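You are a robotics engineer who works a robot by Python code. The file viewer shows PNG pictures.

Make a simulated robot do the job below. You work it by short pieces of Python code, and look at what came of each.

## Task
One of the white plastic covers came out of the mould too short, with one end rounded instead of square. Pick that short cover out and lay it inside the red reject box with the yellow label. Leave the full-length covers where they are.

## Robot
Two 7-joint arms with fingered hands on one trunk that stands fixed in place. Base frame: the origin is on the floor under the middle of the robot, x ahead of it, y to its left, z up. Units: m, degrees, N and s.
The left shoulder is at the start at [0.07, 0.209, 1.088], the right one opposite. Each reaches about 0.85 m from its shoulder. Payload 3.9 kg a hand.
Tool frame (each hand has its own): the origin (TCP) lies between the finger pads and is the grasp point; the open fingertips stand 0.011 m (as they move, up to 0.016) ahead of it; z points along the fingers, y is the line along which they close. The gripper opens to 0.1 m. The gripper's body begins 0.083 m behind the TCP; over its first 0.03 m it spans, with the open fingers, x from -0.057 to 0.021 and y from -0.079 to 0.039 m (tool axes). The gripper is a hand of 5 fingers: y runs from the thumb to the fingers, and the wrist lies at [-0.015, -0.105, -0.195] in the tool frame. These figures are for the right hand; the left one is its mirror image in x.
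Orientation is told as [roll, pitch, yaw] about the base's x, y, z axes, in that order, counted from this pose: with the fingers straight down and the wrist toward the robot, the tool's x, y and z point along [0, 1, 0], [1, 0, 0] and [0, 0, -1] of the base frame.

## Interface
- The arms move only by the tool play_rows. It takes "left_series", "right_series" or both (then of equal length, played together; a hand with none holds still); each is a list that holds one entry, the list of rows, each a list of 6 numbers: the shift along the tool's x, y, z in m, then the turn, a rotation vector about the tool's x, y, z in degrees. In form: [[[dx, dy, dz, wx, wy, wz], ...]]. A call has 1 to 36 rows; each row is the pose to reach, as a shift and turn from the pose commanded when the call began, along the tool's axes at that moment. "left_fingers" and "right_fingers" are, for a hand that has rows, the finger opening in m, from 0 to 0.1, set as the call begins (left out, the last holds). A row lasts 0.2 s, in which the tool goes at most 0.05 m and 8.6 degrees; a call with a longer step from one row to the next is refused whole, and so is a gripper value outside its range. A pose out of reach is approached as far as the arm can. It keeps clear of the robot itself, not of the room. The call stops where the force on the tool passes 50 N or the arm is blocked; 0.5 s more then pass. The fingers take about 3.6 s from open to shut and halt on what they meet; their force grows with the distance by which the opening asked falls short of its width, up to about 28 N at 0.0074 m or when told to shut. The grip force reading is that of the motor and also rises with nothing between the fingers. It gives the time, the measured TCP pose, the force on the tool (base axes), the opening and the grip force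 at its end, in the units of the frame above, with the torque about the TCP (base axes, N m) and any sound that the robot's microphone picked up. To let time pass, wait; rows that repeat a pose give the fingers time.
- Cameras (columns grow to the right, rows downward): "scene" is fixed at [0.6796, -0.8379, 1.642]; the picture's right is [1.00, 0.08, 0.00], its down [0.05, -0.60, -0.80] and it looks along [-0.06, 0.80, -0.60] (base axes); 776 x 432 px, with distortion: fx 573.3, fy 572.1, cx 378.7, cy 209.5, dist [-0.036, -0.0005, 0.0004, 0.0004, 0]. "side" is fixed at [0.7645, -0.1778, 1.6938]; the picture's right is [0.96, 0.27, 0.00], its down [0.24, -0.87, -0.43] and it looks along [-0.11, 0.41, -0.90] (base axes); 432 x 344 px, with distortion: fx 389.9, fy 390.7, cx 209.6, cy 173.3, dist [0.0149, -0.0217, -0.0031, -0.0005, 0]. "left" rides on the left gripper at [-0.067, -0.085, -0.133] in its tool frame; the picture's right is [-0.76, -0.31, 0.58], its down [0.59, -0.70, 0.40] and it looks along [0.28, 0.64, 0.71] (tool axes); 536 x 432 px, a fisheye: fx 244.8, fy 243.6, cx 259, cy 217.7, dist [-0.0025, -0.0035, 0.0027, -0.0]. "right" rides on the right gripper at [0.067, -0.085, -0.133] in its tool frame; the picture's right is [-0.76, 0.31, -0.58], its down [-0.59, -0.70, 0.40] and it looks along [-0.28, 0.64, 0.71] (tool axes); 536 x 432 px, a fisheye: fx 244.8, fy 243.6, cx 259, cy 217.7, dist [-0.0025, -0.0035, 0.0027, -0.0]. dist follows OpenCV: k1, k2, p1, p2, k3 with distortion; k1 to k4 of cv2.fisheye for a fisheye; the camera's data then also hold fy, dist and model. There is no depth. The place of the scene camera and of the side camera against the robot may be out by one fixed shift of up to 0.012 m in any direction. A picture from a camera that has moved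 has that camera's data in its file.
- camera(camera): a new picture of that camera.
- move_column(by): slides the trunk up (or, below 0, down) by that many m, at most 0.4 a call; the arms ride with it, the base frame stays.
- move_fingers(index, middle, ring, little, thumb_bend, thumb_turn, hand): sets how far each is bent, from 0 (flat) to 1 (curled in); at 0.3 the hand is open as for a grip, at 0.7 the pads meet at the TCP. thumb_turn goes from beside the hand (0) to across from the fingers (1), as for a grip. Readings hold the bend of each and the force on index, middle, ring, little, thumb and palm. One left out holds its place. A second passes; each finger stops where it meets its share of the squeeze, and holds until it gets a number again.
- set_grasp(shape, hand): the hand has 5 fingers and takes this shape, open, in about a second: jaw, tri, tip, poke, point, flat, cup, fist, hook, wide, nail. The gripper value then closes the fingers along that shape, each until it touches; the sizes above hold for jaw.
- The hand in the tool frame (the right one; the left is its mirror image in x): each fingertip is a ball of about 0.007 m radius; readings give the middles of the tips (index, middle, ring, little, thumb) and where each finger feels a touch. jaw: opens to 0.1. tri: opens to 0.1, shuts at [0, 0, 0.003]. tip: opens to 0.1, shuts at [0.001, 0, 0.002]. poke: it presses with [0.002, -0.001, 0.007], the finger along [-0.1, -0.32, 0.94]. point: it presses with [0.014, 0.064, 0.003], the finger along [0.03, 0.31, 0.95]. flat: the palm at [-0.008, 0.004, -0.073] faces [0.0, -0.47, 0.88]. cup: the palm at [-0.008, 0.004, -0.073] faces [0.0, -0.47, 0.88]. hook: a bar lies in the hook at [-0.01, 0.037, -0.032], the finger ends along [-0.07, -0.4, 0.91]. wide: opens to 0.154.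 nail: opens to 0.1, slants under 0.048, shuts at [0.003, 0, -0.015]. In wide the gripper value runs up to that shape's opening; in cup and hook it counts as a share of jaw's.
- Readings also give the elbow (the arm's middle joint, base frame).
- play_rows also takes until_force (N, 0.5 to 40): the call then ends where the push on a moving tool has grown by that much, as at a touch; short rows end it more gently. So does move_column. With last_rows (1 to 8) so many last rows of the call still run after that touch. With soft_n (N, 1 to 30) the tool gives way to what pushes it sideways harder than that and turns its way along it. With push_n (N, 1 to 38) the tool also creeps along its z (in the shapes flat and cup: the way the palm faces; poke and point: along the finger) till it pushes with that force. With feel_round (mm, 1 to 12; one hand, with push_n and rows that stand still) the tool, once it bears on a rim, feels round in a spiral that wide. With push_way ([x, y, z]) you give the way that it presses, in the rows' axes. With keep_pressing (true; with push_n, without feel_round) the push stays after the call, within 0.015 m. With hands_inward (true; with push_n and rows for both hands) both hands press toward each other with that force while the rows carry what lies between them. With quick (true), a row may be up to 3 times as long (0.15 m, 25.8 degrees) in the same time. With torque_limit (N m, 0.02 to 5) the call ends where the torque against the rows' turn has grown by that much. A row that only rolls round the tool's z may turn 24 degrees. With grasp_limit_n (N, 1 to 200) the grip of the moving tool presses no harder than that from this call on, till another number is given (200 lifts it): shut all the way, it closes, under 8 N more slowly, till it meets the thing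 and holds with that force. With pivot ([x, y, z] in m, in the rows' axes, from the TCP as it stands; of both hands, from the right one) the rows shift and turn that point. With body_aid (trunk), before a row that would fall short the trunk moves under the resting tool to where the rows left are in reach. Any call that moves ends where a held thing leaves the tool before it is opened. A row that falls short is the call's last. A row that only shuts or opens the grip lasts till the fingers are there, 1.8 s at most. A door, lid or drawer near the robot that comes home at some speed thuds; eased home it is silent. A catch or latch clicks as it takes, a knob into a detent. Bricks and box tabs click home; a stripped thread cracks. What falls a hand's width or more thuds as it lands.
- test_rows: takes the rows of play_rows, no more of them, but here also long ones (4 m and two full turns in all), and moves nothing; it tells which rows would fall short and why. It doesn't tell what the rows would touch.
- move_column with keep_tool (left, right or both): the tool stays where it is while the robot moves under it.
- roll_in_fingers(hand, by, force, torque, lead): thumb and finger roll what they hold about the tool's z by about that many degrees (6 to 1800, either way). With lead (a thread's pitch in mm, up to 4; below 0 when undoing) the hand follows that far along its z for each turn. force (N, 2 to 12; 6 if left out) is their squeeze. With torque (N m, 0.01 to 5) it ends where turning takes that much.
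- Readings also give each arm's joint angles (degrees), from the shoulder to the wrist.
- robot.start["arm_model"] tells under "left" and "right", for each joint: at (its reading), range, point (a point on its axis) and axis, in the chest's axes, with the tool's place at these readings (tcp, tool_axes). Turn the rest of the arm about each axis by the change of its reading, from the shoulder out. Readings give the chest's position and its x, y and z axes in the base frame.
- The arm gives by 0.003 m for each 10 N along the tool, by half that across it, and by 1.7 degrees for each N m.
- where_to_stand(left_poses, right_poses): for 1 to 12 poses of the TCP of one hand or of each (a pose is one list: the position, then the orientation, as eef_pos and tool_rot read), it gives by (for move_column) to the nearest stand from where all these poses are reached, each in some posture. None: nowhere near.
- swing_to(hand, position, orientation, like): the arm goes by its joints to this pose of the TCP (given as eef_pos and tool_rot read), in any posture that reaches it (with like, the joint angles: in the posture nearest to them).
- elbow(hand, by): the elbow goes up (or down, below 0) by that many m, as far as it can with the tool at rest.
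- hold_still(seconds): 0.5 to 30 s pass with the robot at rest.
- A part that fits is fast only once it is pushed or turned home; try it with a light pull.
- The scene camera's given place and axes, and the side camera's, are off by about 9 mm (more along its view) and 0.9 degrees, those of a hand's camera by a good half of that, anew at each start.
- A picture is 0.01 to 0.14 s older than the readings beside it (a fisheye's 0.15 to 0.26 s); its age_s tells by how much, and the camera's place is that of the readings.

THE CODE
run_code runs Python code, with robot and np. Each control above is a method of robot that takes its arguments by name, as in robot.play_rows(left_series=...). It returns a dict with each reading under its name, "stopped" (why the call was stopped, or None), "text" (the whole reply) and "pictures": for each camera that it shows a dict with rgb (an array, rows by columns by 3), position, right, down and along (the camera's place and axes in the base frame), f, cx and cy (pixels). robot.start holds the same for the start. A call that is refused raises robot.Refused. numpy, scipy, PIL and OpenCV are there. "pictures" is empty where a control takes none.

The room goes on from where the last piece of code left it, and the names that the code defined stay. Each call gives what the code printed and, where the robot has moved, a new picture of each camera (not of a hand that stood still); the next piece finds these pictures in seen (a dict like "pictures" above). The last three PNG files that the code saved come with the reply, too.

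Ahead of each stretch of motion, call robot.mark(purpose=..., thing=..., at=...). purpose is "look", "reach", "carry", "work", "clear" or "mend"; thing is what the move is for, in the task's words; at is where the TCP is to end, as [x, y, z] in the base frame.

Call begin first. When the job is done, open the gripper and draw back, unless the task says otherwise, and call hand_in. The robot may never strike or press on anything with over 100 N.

Request:
begin()

```text
The code runs in /workdir/runs/start0.
time_s: 0.0
left_eef_pos: [0.476, 0.3608, 0.9396]
left_tool_rot: [0.0, 0.1, 18.3]
left_ft_force: [-0.5, 0.2, 0.3]
left_ft_torque: [-0.02, 0.02, -0.02]
left_finger_gap: 0.0995
left_finger_force: 0.1
left_shape: jaw
left_bend: [0.3, 0.3, 0.3, 0.3, 0.3, 0.98]
left_finger forces: [0.0, 0.1, 0.0, 0.1, 0.1, 0.1]
left_fingertips: [[-0.0064, 0.0541, 0.0002], [0.0112, 0.0574, 0.0039], [0.0279, 0.0578, 0.0006], [0.0424, 0.0541, -0.0206], [-0.0001, -0.0578, 0.0033]]
left_joint angles: [159.8, -15.3, -32.2, 127.3, -101.9, 27.5, 96.0]
left_elbow: [0.1898, 0.1491, 1.3443]
right_eef_pos: [0.4643, -0.0007, 1.0674]
right_tool_rot: [0.0, -0.1, 18.4]
right_ft_force: [0.7, 0.3, -0.6]
right_ft_torque: [0.0, -0.01, 0.01]
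right_finger_gap: 0.1001
right_finger_force: 0.1
right_shape: jaw
right_bend: [0.3, 0.3, 0.3, 0.3, 0.3, 0.98]
right_finger forces: [0.0, 0.0, 0.1, 0.1, 0.2, 0.0]
right_fingertips: [[0.0061, 0.0548, 0.0], [-0.012, 0.0574, 0.0036], [-0.0285, 0.0569, -0.0006], [-0.0439, 0.0532, -0.0214], [0.0006, -0.0585, 0.0025]]
right_joint angles: [156.5, 29.2, 53.5, 116.5, 95.1, 59.8, -138.7]
right_elbow: [0.1903, -0.3255, 1.3245]
trunk travel left (down, up): [-0.73, 0.11]
chest position: [0.0003, 0.0006, 1.0872]
chest axes: [[1.0, 0.0, 0.0], [0.0, 1.0, 0.0], [0.0, 0.0, 1.0]]
at 0 s; pictures: scene, right, left, side
```

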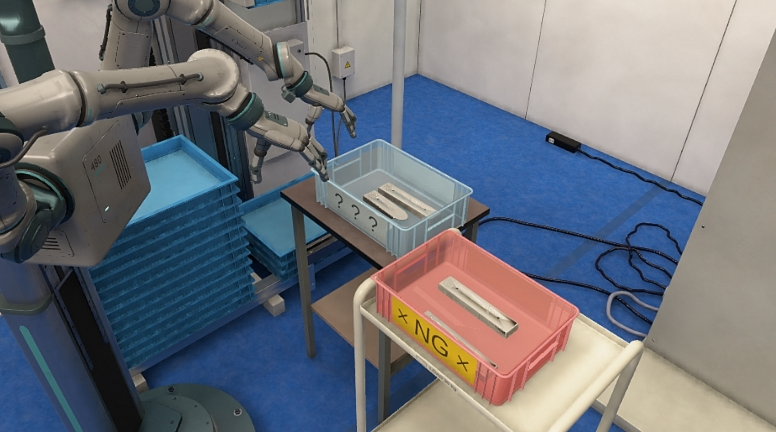

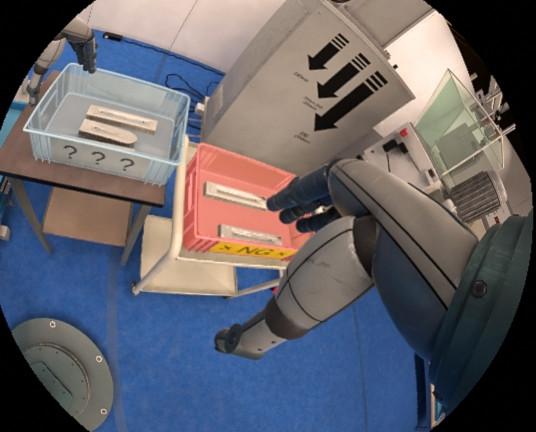

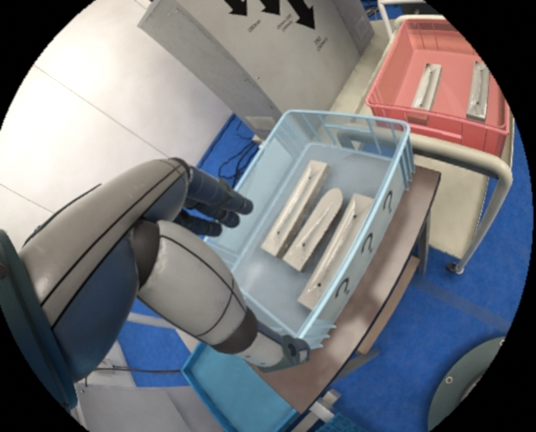

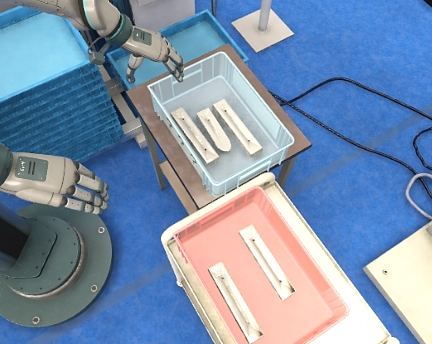

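```python
import cv2, json
from PIL import Image
S=robot.start
print(S.keys())
P=S['pictures']
for k,v in P.items():
    print(k,{a:(b if a!='rgb' else b.shape) for a,b in v.items()})
def crop(pic,x0,y0,x1,y1,s,name):
    im=pic['rgb'][y0:y1,x0:x1]
    im=cv2.resize(im,None,fx=s,fy=s,interpolation=cv2.INTER_CUBIC)
    Image.fromarray(im).save(name)
crop(P['side'],135,35,315,215,6,'a.png')
crop(P['scene'],300,125,500,275,6,'b.png')
crop(P['left'],210,95,440,365,4,'c.png')
print(S['arm_model'])
```

```text
dict_keys(['stopped', 'text', 'time_s', 'left_eef_pos', 'left_tool_rot', 'left_ft_force', 'left_ft_torque', 'left_finger_gap', 'left_finger_force', 'left_shape', 'left_bend', 'left_finger forces', 'left_fingertips', 'left_joint angles', 'left_elbow', 'right_eef_pos', 'right_tool_rot', 'right_ft_force', 'right_ft_torque', 'right_finger_gap', 'right_finger_force', 'right_shape', 'right_bend', 'right_finger forces', 'right_fingertips', 'right_joint angles', 'right_elbow', 'trunk travel left (down, up)', 'chest position', 'chest axes', 'pictures', 'arm_model'])
scene {'position': array([ 0.6796, -0.8379,  1.642 ]), 'right': array([0.9967, 0.081 , 0.    ]), 'down': array([ 0.0485, -0.5972, -0.8006]), 'along': array([-0.0648,  0.798 , -0.5992]), 'f': 573.3, 'cx': 378.7, 'cy': 209.5, 'fy': 572.1, 'dist': array([-0.036 , -0.0005,  0.0004,  0.0004,  0.    ]), 'model': 'radial', 'age_s': 0.041, 'rgb': (432, 776, 3)}
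right {'position': array([0.362 , 0.037 , 1.2001]), 'right': array([ 0.5272, -0.6233,  0.5776]), 'down': array([-0.4822, -0.7791, -0.4007]), 'along': array([ 0.6996, -0.0673, -0.7113]), 'f': 244.8, 'cx': 259.0, 'cy': 217.7, 'fy': 243.6, 'dist': array([-0.0025, -0.0035,  0.0027, -0.    ]), 'model': 'fisheye', 'age_s': 0.196, 'rgb': (432, 536, 3)}
left {'position': array([0.4167, 0.2705, 1.073 ]), 'right': array([-0.0536, -0.8147, -0.5774]), 'down': array([-0.8514,  0.3395, -0.3999]), 'along': array([ 0.5219,  0.4702, -0.7118]), 'f': 244.8, 'cx': 259.0, 'cy': 217.7, 'fy': 243.6, 'dist': array([-0.0025, -0.0035,  0.0027, -0.    ]), 'model': 'fisheye', 'age_s': 0.165, 'rgb': (432, 536, 3)}
side {'position': array([ 0.7645, -0.1778,  1.6938]), 'right': array([0.9636, 0.2672, 0.    ]), 'down': array([ 0.2418, -0.872 , -0.4257]), 'along': array([-0.1138,  0.4102, -0.9049]), 'f': 389.9, 'cx': 209.6, 'cy': 173.3, 'fy': 390.7, 'dist': array([ 0.0149, -0.0217, -0.0031, -0.0005,  0.    ]), 'model': 'radial', 'age_s': 0.022, 'rgb': (344, 432, 3)}
{'left': {'at': [159.78, -15.34, -32.17, 127.32, -101.87, 27.52, 96.0], 'range': [[-66.0, 170.0], [-23.0, 147.0], [-147.0, 147.0], [2.0, 144.0], [-164.0, 164.0], [-164.0, 164.0], [-172.0, 172.0]], 'point': [[0.07, 0.1395, 0.0], [0.07, 0.2087, 0.0], [0.0988, 0.1859, 0.0782], [0.191, 0.1477, 0.256], [0.2646, 0.212, 0.2016], [0.3718, 0.3423, 0.0467], [0.4033, 0.3527, 0.0028]], 'axis': [[0.0, -1.0, 0.0], [-0.9384, 0.0, 0.3456], [-0.3333, 0.2646, -0.9049], [-0.4222, 0.8163, 0.3942], [-0.4683, -0.5687, 0.6762], [-0.9672, -0.2245, -0.119], [-0.5715, -0.1891, 0.7985]], 'slides': [False, False, False, False, False, False, False], 'tcp': [0.4765, 0.3611, -0.1483], 'tool_axes': [[-0.3141, 0.9494, 0.0], [0.9494, 0.3141, 0.0002], [0.0002, 0.0001, -1.0]]},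 'right': {'at': [156.51, 29.25, 53.54, 116.53, 95.1, 59.76, -138.68], 'range': [[-66.0, 170.0], [-23.0, 147.0], [-147.0, 147.0], [2.0, 144.0], [-164.0, 164.0], [-164.0, 164.0], [-172.0, 172.0]], 'point': [[0.07, -0.1395, 0.0], [0.07, -0.2087, 0.0], [0.1, -0.251, 0.0692], [0.191, -0.3287, 0.2342], [0.2605, -0.2412, 0.2305], [0.3687, -0.0474, 0.1739], [0.4002, -0.0369, 0.13]], 'axis': [[0.0, -1.0, 0.0], [0.9171, 0.0, -0.3986], [0.3478, -0.4886, 0.8002], [-0.6218, 0.5185, 0.5869], [0.4724, 0.8461, -0.247], [-0.3503, 0.5697, -0.7434], [0.5727, 0.1894, -0.7975]], 'slides': [False, False, False, False, False, False, False], 'tcp': [0.4642, 0.0001, -0.0209], 'tool_axes': [[-0.3132, 0.9497, 0.0006], [0.9497, 0.3132, 0.0018], [0.0015, 0.0011, -1.0]]}}
at 0 s; pictures: a.png, b.png, c.png
```

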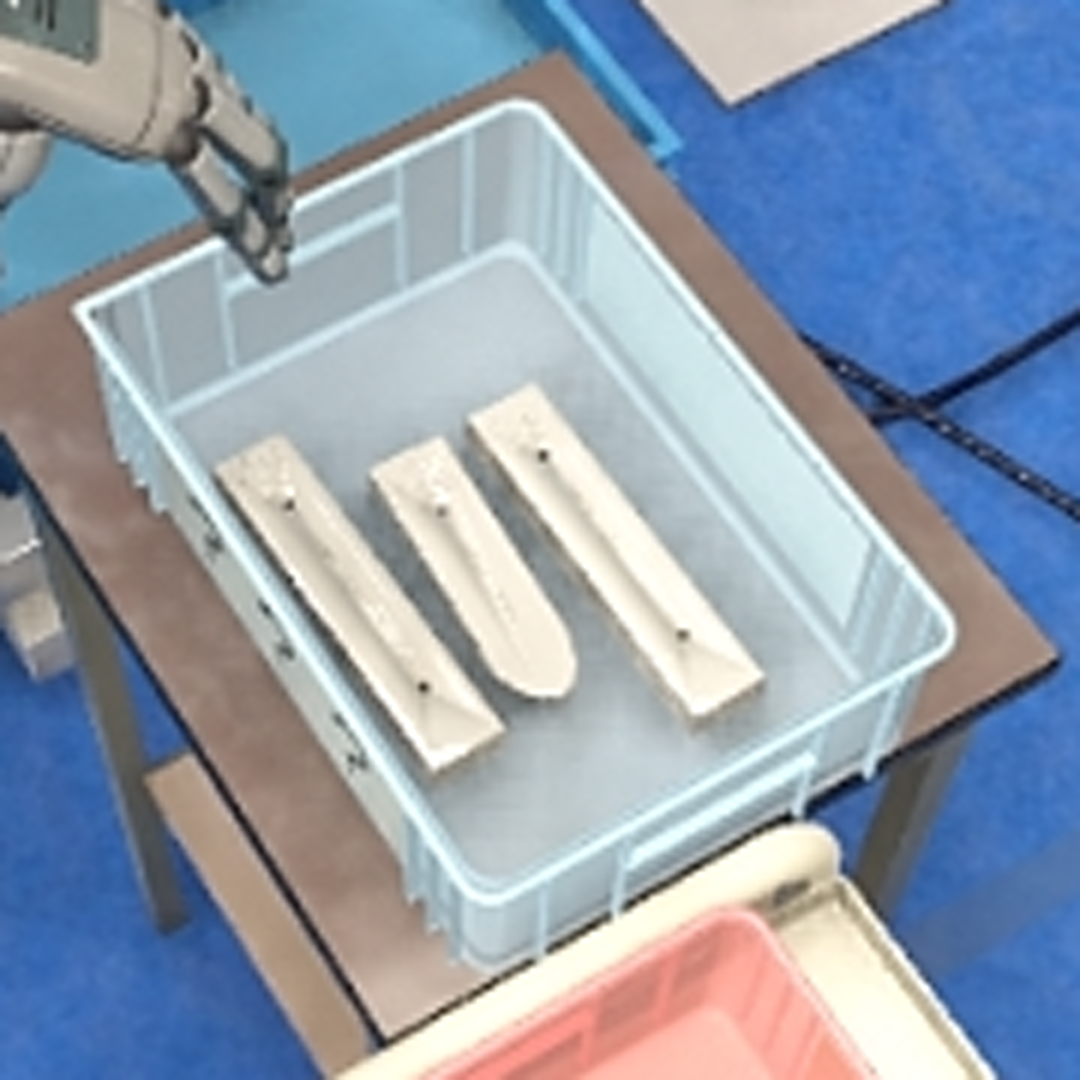

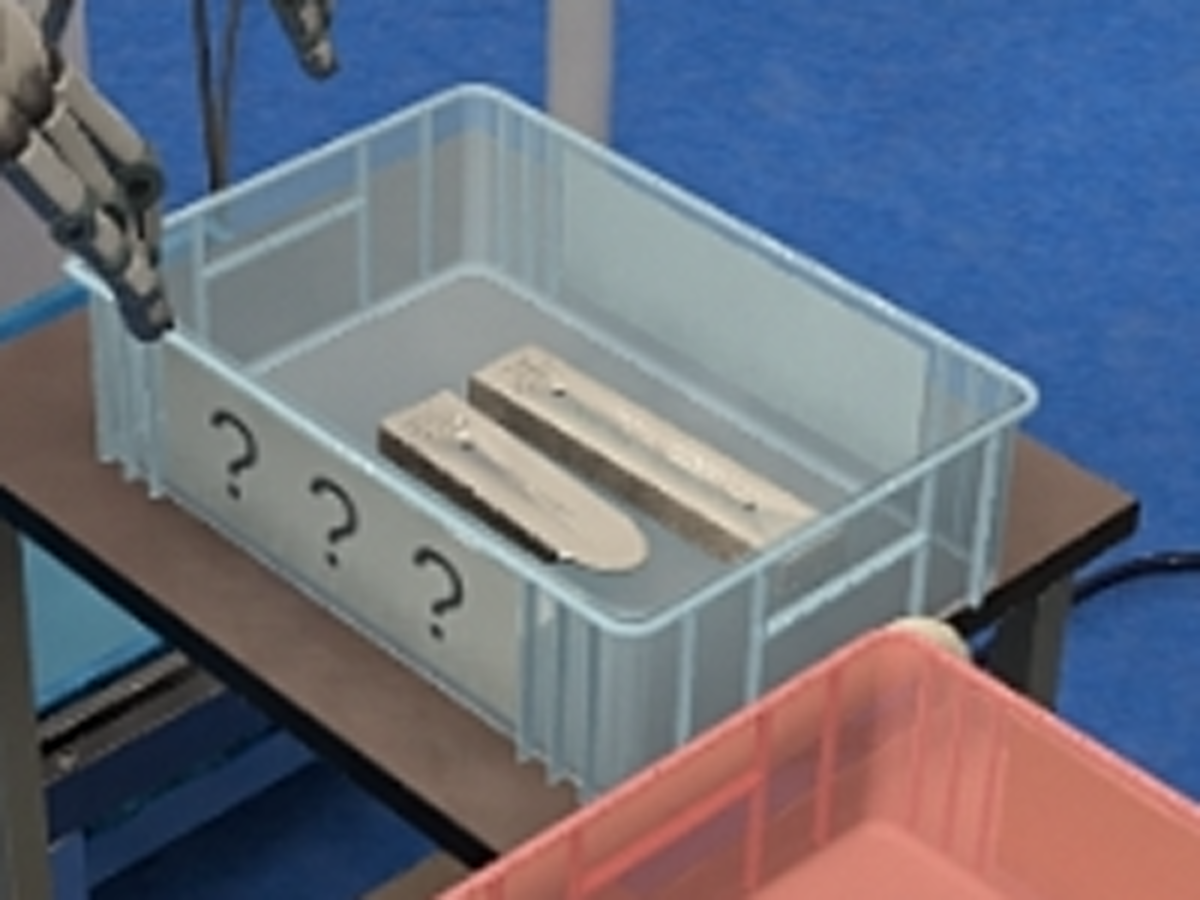

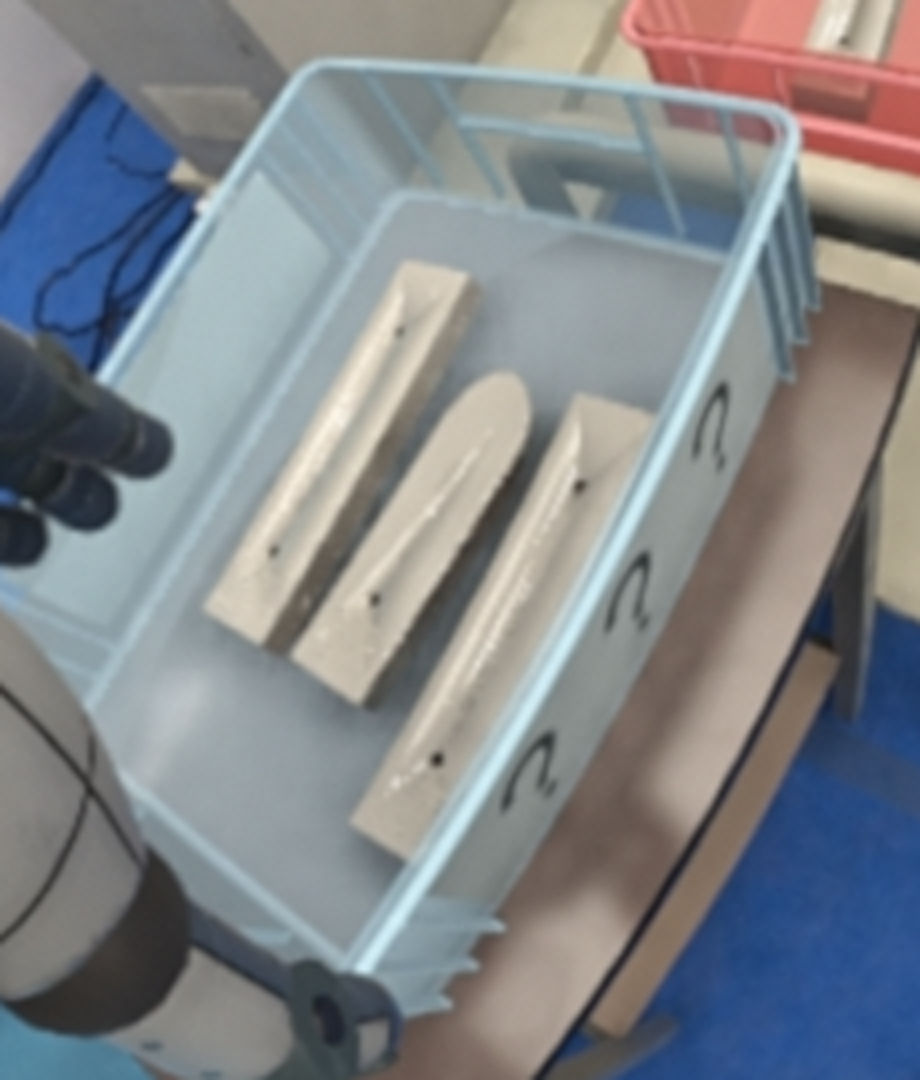

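```python
crop(P['right'],10,50,200,200,6,'a.png')
crop(P['scene'],350,215,650,432,4,'b.png')
crop(P['side'],150,160,380,344,5,'c.png')
```

```text
at 0 s; pictures: a.png, b.png, c.png
```

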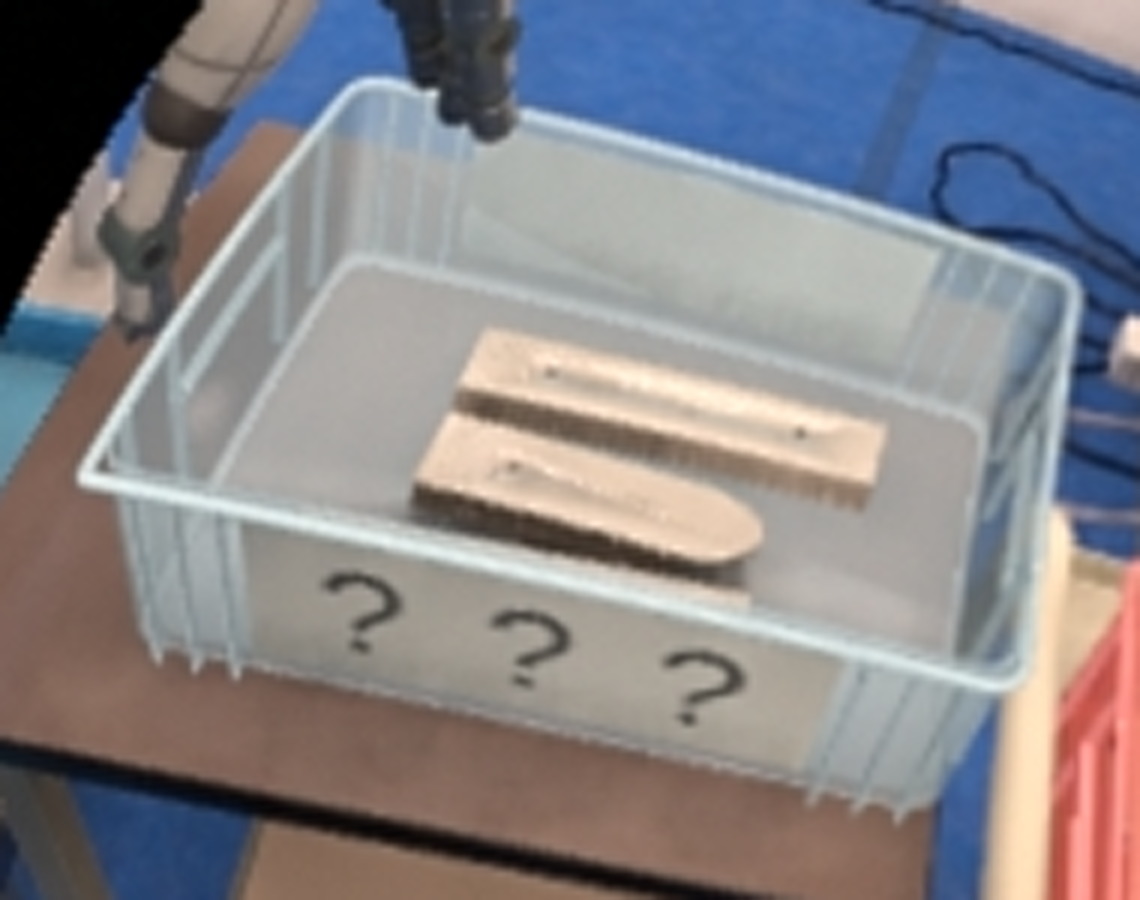

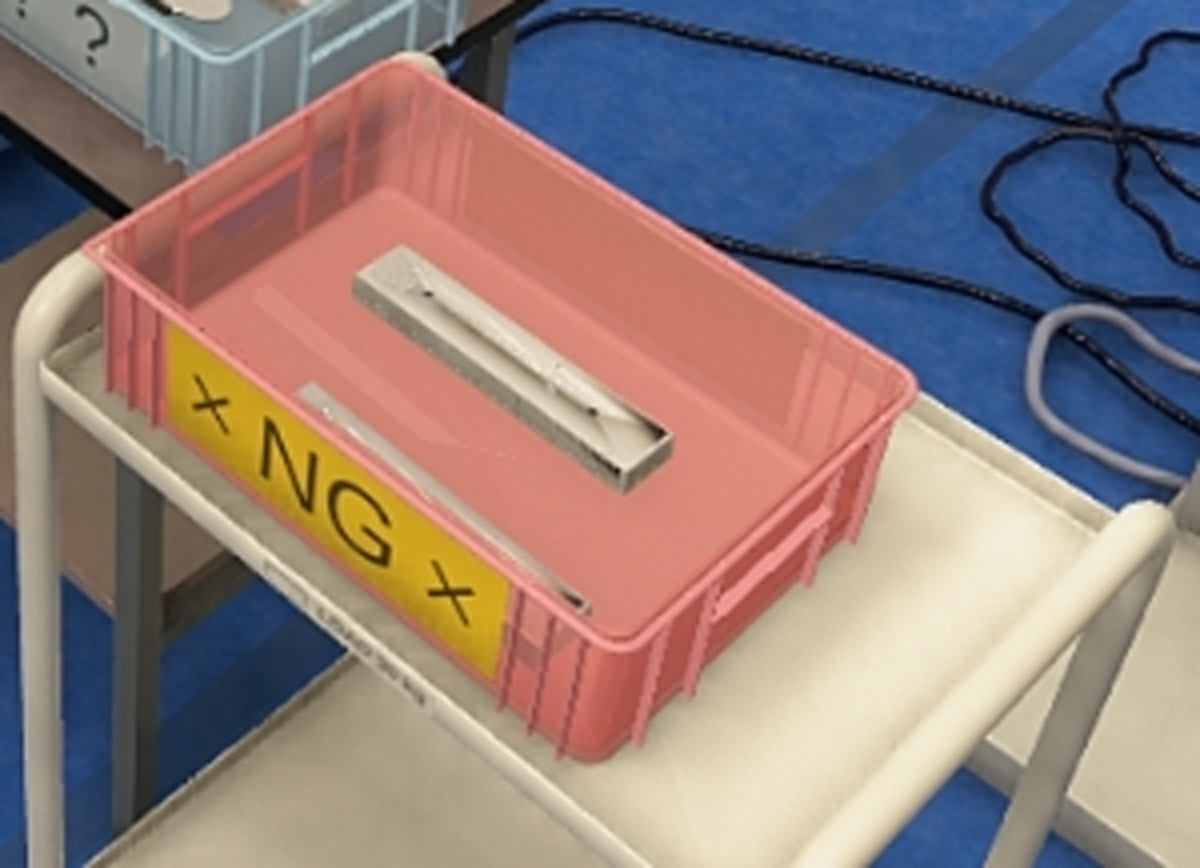

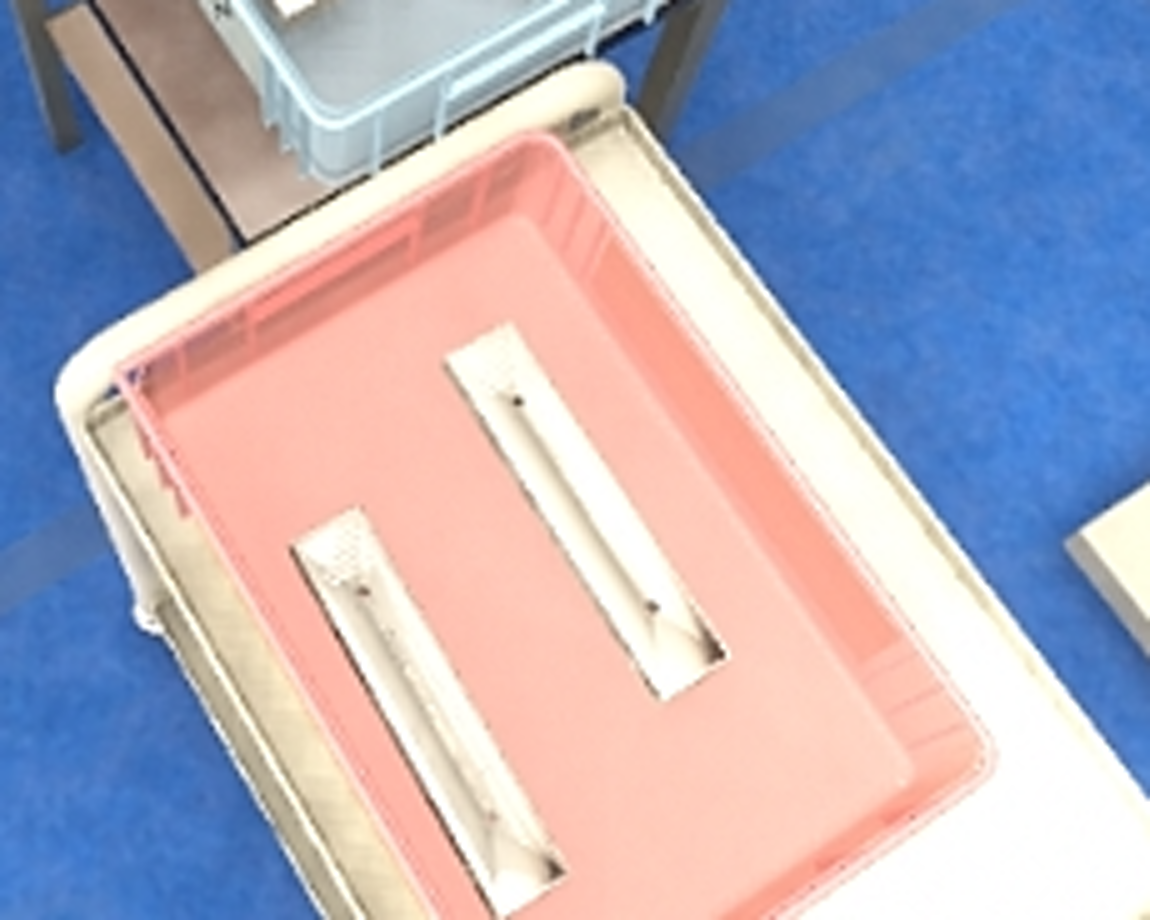

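```python
from scipy.spatial.transform import Rotation as Rot
from scipy.optimize import least_squares
def cam(pic,d=None):
    R=np.array([pic['right'],pic['down'],pic['along']]).T
    u,_,vt=np.linalg.svd(R); R=u@vt
    p=np.array(pic['position'],float)
    if d is not None:
        R=Rot.from_rotvec(d[3:]).as_matrix()@R; p=p+d[:3]
    return p,R
def Kof(pic): return np.array([[pic['f'],0,pic['cx']],[0,pic['fy'],pic['cy']],[0,0,1.]])
def proj(pic,X,d=None):
    p,R=cam(pic,d); Xc=(np.atleast_2d(X)-p)@R
    if pic['model']=='fisheye':
        r=np.hypot(Xc[:,0],Xc[:,1]); th=np.arctan2(r,Xc[:,2]); k=pic['dist']
        td=th*(1+k[0]*th**2+k[1]*th**4+k[2]*th**6+k[3]*th**8)
        return np.c_[pic['cx']+pic['f']*td*Xc[:,0]/r,pic['cy']+pic['fy']*td*Xc[:,1]/r]
    return cv2.projectPoints(Xc.reshape(-1,1,3),np.zeros(3),np.zeros(3),Kof(pic),np.array(pic['dist'],float))[0].reshape(-1,2)
def ray(pic,uv,d=None):
    p,R=cam(pic,d); uv=np.array(uv,float).reshape(1,1,2)
    if pic['model']=='fisheye': n=cv2.fisheye.undistortPoints(uv,Kof(pic),np.array(pic['dist'],float)).ravel()
    else: n=cv2.undistortPoints(uv,Kof(pic),np.array(pic['dist'],float)).ravel()
    v=R@np.r_[n,1]; return p,v/np.linalg.norm(v)
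def tri(rs):
    A=np.zeros((3,3));b=np.zeros(3)
    for p,v in rs:
        M=np.eye(3)-np.outer(v,v);A+=M;b+=M@p
    return np.linalg.solve(A,b)
def onz(pic,uv,z,d=None):
    p,v=ray(pic,uv,d); return p+v*(z-p[2])/v[2]
def uc(x0,y0,s): return lambda u,v:(x0+(u+.5)/s-.5,y0+(v+.5)/s-.5)
sd=uc(135,35,6);sc=uc(300,125,6);lf=uc(210,95,4);rt=uc(10,50,6);sc2=uc(350,215,4);sd2=uc(150,160,5)
crop(P['right'],170,130,330,275,7,'a.png')
crop(P['left'],355,5,530,190,6,'b.png')
obs={
'sh':dict(side=sd(441,511),scene=sc(467,446),left=lf(375,599),right=rt(514,466)),
'fh1':dict(side=sd(543,456),scene=sc(558,392),left=lf(274,551),right=rt(552,373)),
'fh2':dict(side=sd(683,635),scene=sc(749,506),left=lf(400,330),right=rt(801,432)),
'nh1':dict(side=sd(289,503),left=lf(437,760)),
'nh2':dict(side=sd(423,687),left=lf(580,486)),
's_n':dict(side=sd(371,470),scene=sc(379,422),left=lf(360,703),right=rt(415,480)),
's_f':dict(side=sd(441,436),scene=sc(447,389),left=lf(291,657),right=rt(452,412)),
'f_n1':dict(side=sd(468,418),scene=sc(470,376),left=lf(262,645),right=rt(457,385)),
'f_f1':dict(side=sd(533,382),scene=sc(533,344),left=lf(204,607),right=rt(488,329)),
'f_f2':dict(side=sd(765,678),left=lf(404,262),right=rt(886,425)),
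'f_n2':dict(side=sd(694,718),left=lf(470,272),right=rt(871,486)),
'n_f1':dict(side=sd(281,434),left=lf(352,822)),
'n_f2':dict(side=sd(505,729),left=lf(577,395),right=rt(749,592)),
'brim':dict(side=sd(73,307),scene=sc(66,266),right=rt(80,480)),
'tab':dict(side=sd(1060,655),scene=sc(1139,503)),
'rh1':dict(side=sd2(518,401),scene=sc2(427,293)),
'rh2':dict(side=sd2(653,606),scene=sc2(592,411)),
'rrim':dict(side=sd2(114,372),scene=sc2(83,247)),
}
for k,o in obs.items():
    X=tri([ray(P[c],uv) for c,uv in o.items()])
    print(k,X.round(4),{c:(proj(P[c],X)[0]-uv).round(1).tolist() for c,uv in o.items()})
```

```text
sh [0.5836 0.4168 0.7336] {'side': [-3.8, 0.6], 'scene': [3.5, 0.7], 'left': [-3.1, -0.5], 'right': [-0.2, -0.0]}
fh1 [0.6225 0.4619 0.7327] {'side': [-3.9, 0.3], 'scene': [3.6, 1.2], 'left': [-2.7, -0.4], 'right': [-0.1, -0.3]}
fh2 [0.7112 0.3823 0.7333] {'side': [-4.1, 0.2], 'scene': [3.5, 0.7], 'left': [-2.9, -0.3], 'right': [0.2, 0.3]}
nh1 [0.5157 0.4079 0.7186] {'side': [-1.4, 1.9], 'left': [-4.3, -1.0]}
nh2 [0.6074 0.3249 0.7236] {'side': [-1.5, 1.7], 'left': [-3.8, -1.0]}
s_n [0.5428 0.4305 0.7329] {'side': [-4.2, 0.5], 'scene': [3.6, 1.3], 'left': [-3.6, -1.1], 'right': [-0.5, -0.4]}
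s_f [0.5712 0.4592 0.7329] {'side': [-3.9, 0.5], 'scene': [3.5, 1.3], 'left': [-3.1, -1.1], 'right': [-0.6, -0.3]}
f_n1 [0.5809 0.4744 0.7308] {'side': [-3.9, 0.5], 'scene': [3.6, 1.2], 'left': [-3.2, -0.5], 'right': [-0.3, -0.2]}
f_f1 [0.6077 0.5031 0.7309] {'side': [-3.5, 0.7], 'scene': [3.3, 1.1], 'left': [-2.8, -0.2], 'right': [-0.3, -0.6]}
f_f2 [0.7619 0.3768 0.7215] {'side': [-1.1, 0.9], 'left': [-3.4, 0.0], 'right': [0.9, 1.0]}
f_n2 [0.7338 0.3454 0.7239] {'side': [-1.4, 0.9], 'left': [-3.5, 0.5], 'right': [1.3, 0.7]}
n_f1 [0.4991 0.4503 0.7122] {'side': [-1.0, 1.8], 'left': [-3.7, -0.6]}
n_f2 [0.6492 0.3162 0.7233] {'side': [-1.7, 0.9], 'left': [-4.5, -0.8], 'right': [0.8, 1.2]}
brim [0.4037 0.434  0.8074] {'side': [-3.0, 0.3], 'scene': [3.9, 1.5], 'right': [-1.8, -2.0]}
tab [0.8899 0.4418 0.7032] {'side': [-3.2, -0.9], 'scene': [3.5, 0.2]}
rh1 [0.7904 0.1163 0.7106] {'side': [-3.5, -1.3], 'scene': [4.2, 0.5]}
rh2 [0.8774 0.0329 0.7108] {'side': [-3.8, -1.4], 'scene': [4.5, 0.3]}
rrim [0.5982 0.0558 0.7878] {'side': [-3.6, -1.5], 'scene': [4.2, 1.1]}
at 0 s; pictures: a.png, b.png
```

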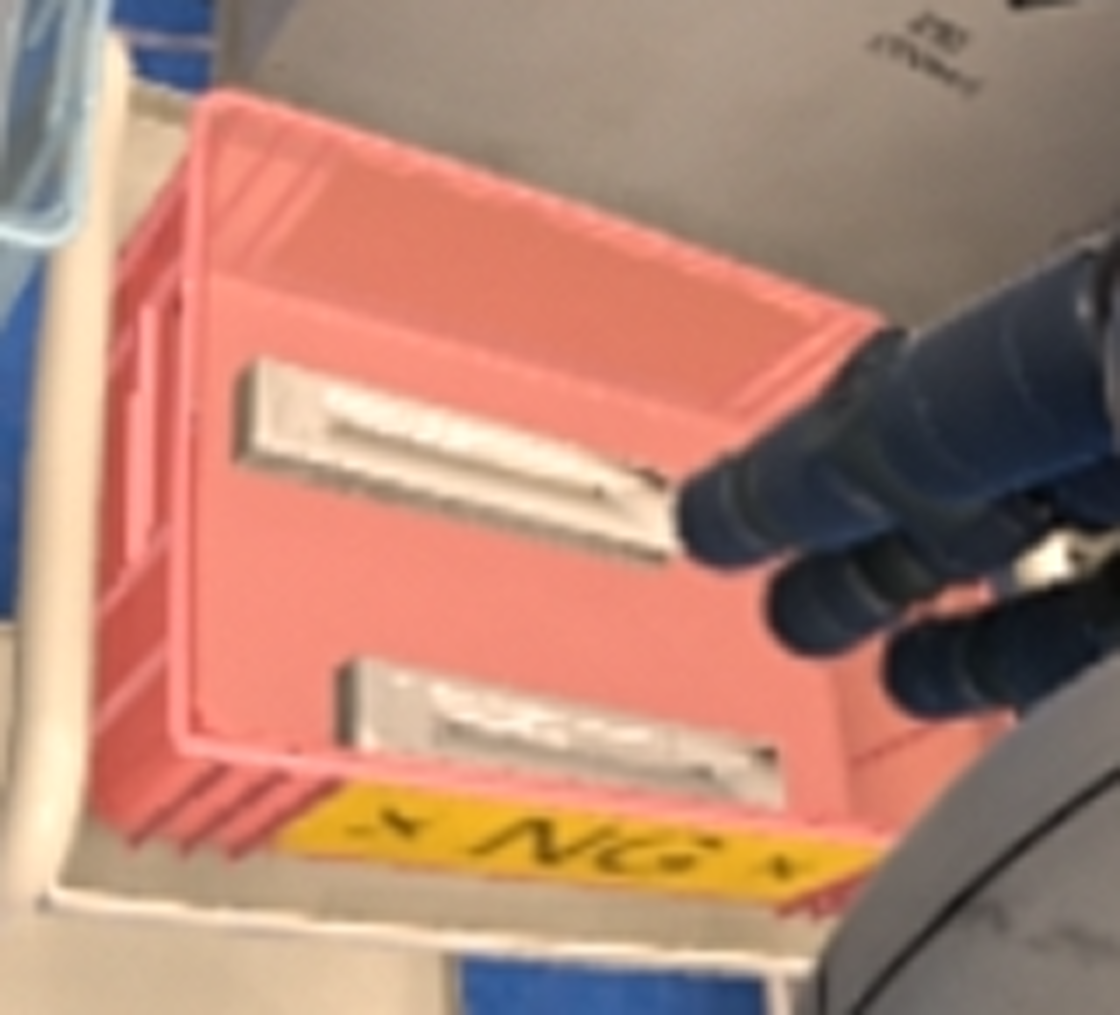

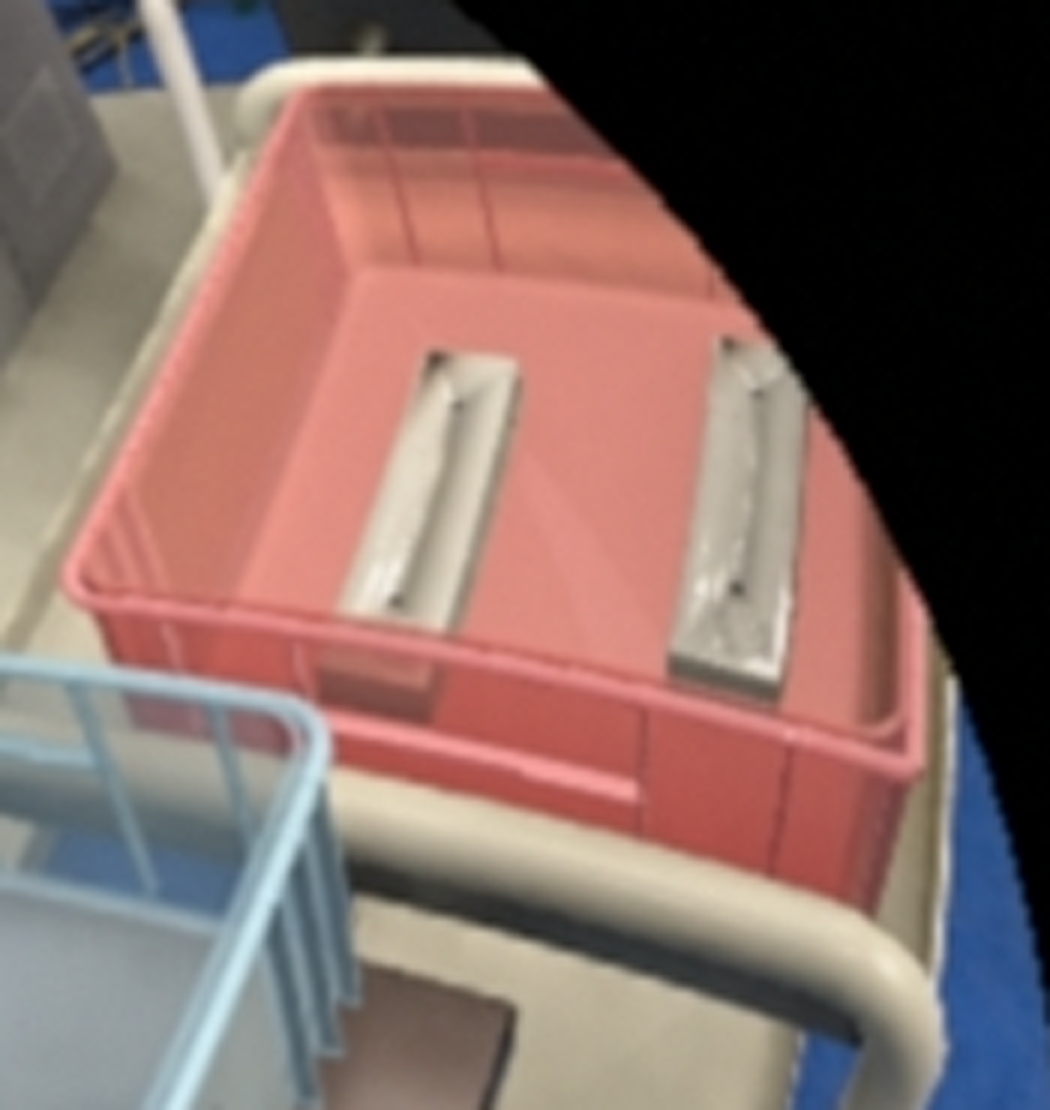

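```python
R0=np.array([[0,1,0],[1,0,0],[0,0,-1.]]).T
def Rtool(rpy): return Rot.from_euler('xyz',rpy,degrees=True).as_matrix()@R0
def tips(r,h): return np.array(r[h+'_eef_pos'])+np.array(r[h+'_fingertips'])@Rtool(r[h+'_tool_rot']).T
def over(pic,x0,y0,x1,y1,s,pts=(),d=None,rad=0.007,lines=()):
    im=cv2.resize(pic['rgb'][y0:y1,x0:x1],None,fx=s,fy=s,interpolation=cv2.INTER_CUBIC).copy()
    p,R=cam(pic,d)
    f=lambda uv:((uv-[x0,y0]+.5)*s-.5).round().astype(np.int32)
    for X in pts:
        v=X-p; v/=np.linalg.norm(v); a=np.cross(v,[0.3,0.5,1]);a/=np.linalg.norm(a);b=np.cross(v,a)
        t=np.linspace(0,2*np.pi,30)[:,None]
        cv2.polylines(im,[f(proj(pic,X+rad*(a*np.cos(t)+b*np.sin(t)),d))],True,(255,255,0),1)
    for L in lines:
        L=np.array(L); Q=np.vstack([np.linspace(L[i],L[i+1],12) for i in range(len(L)-1)])
        cv2.polylines(im,[f(proj(pic,Q,d))],False,(255,0,0),1)
    return im
TL=tips(S,'left');TR=tips(S,'right');T=np.vstack([TL,TR])
Image.fromarray(np.hstack([over(P['side'],110,30,200,110,8,T),over(P['side'],40,150,130,230,8,T)])).save('a.png')
Image.fromarray(over(P['scene'],235,85,375,200,8,T)).save('b.png')
Image.fromarray(np.hstack([over(P['left'],170,160,330,380,4,T),over(P['right'],190,160,350,380,4,T)])).save('c.png')
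```

```text
at 0 s; pictures: a.png, b.png, c.png
```

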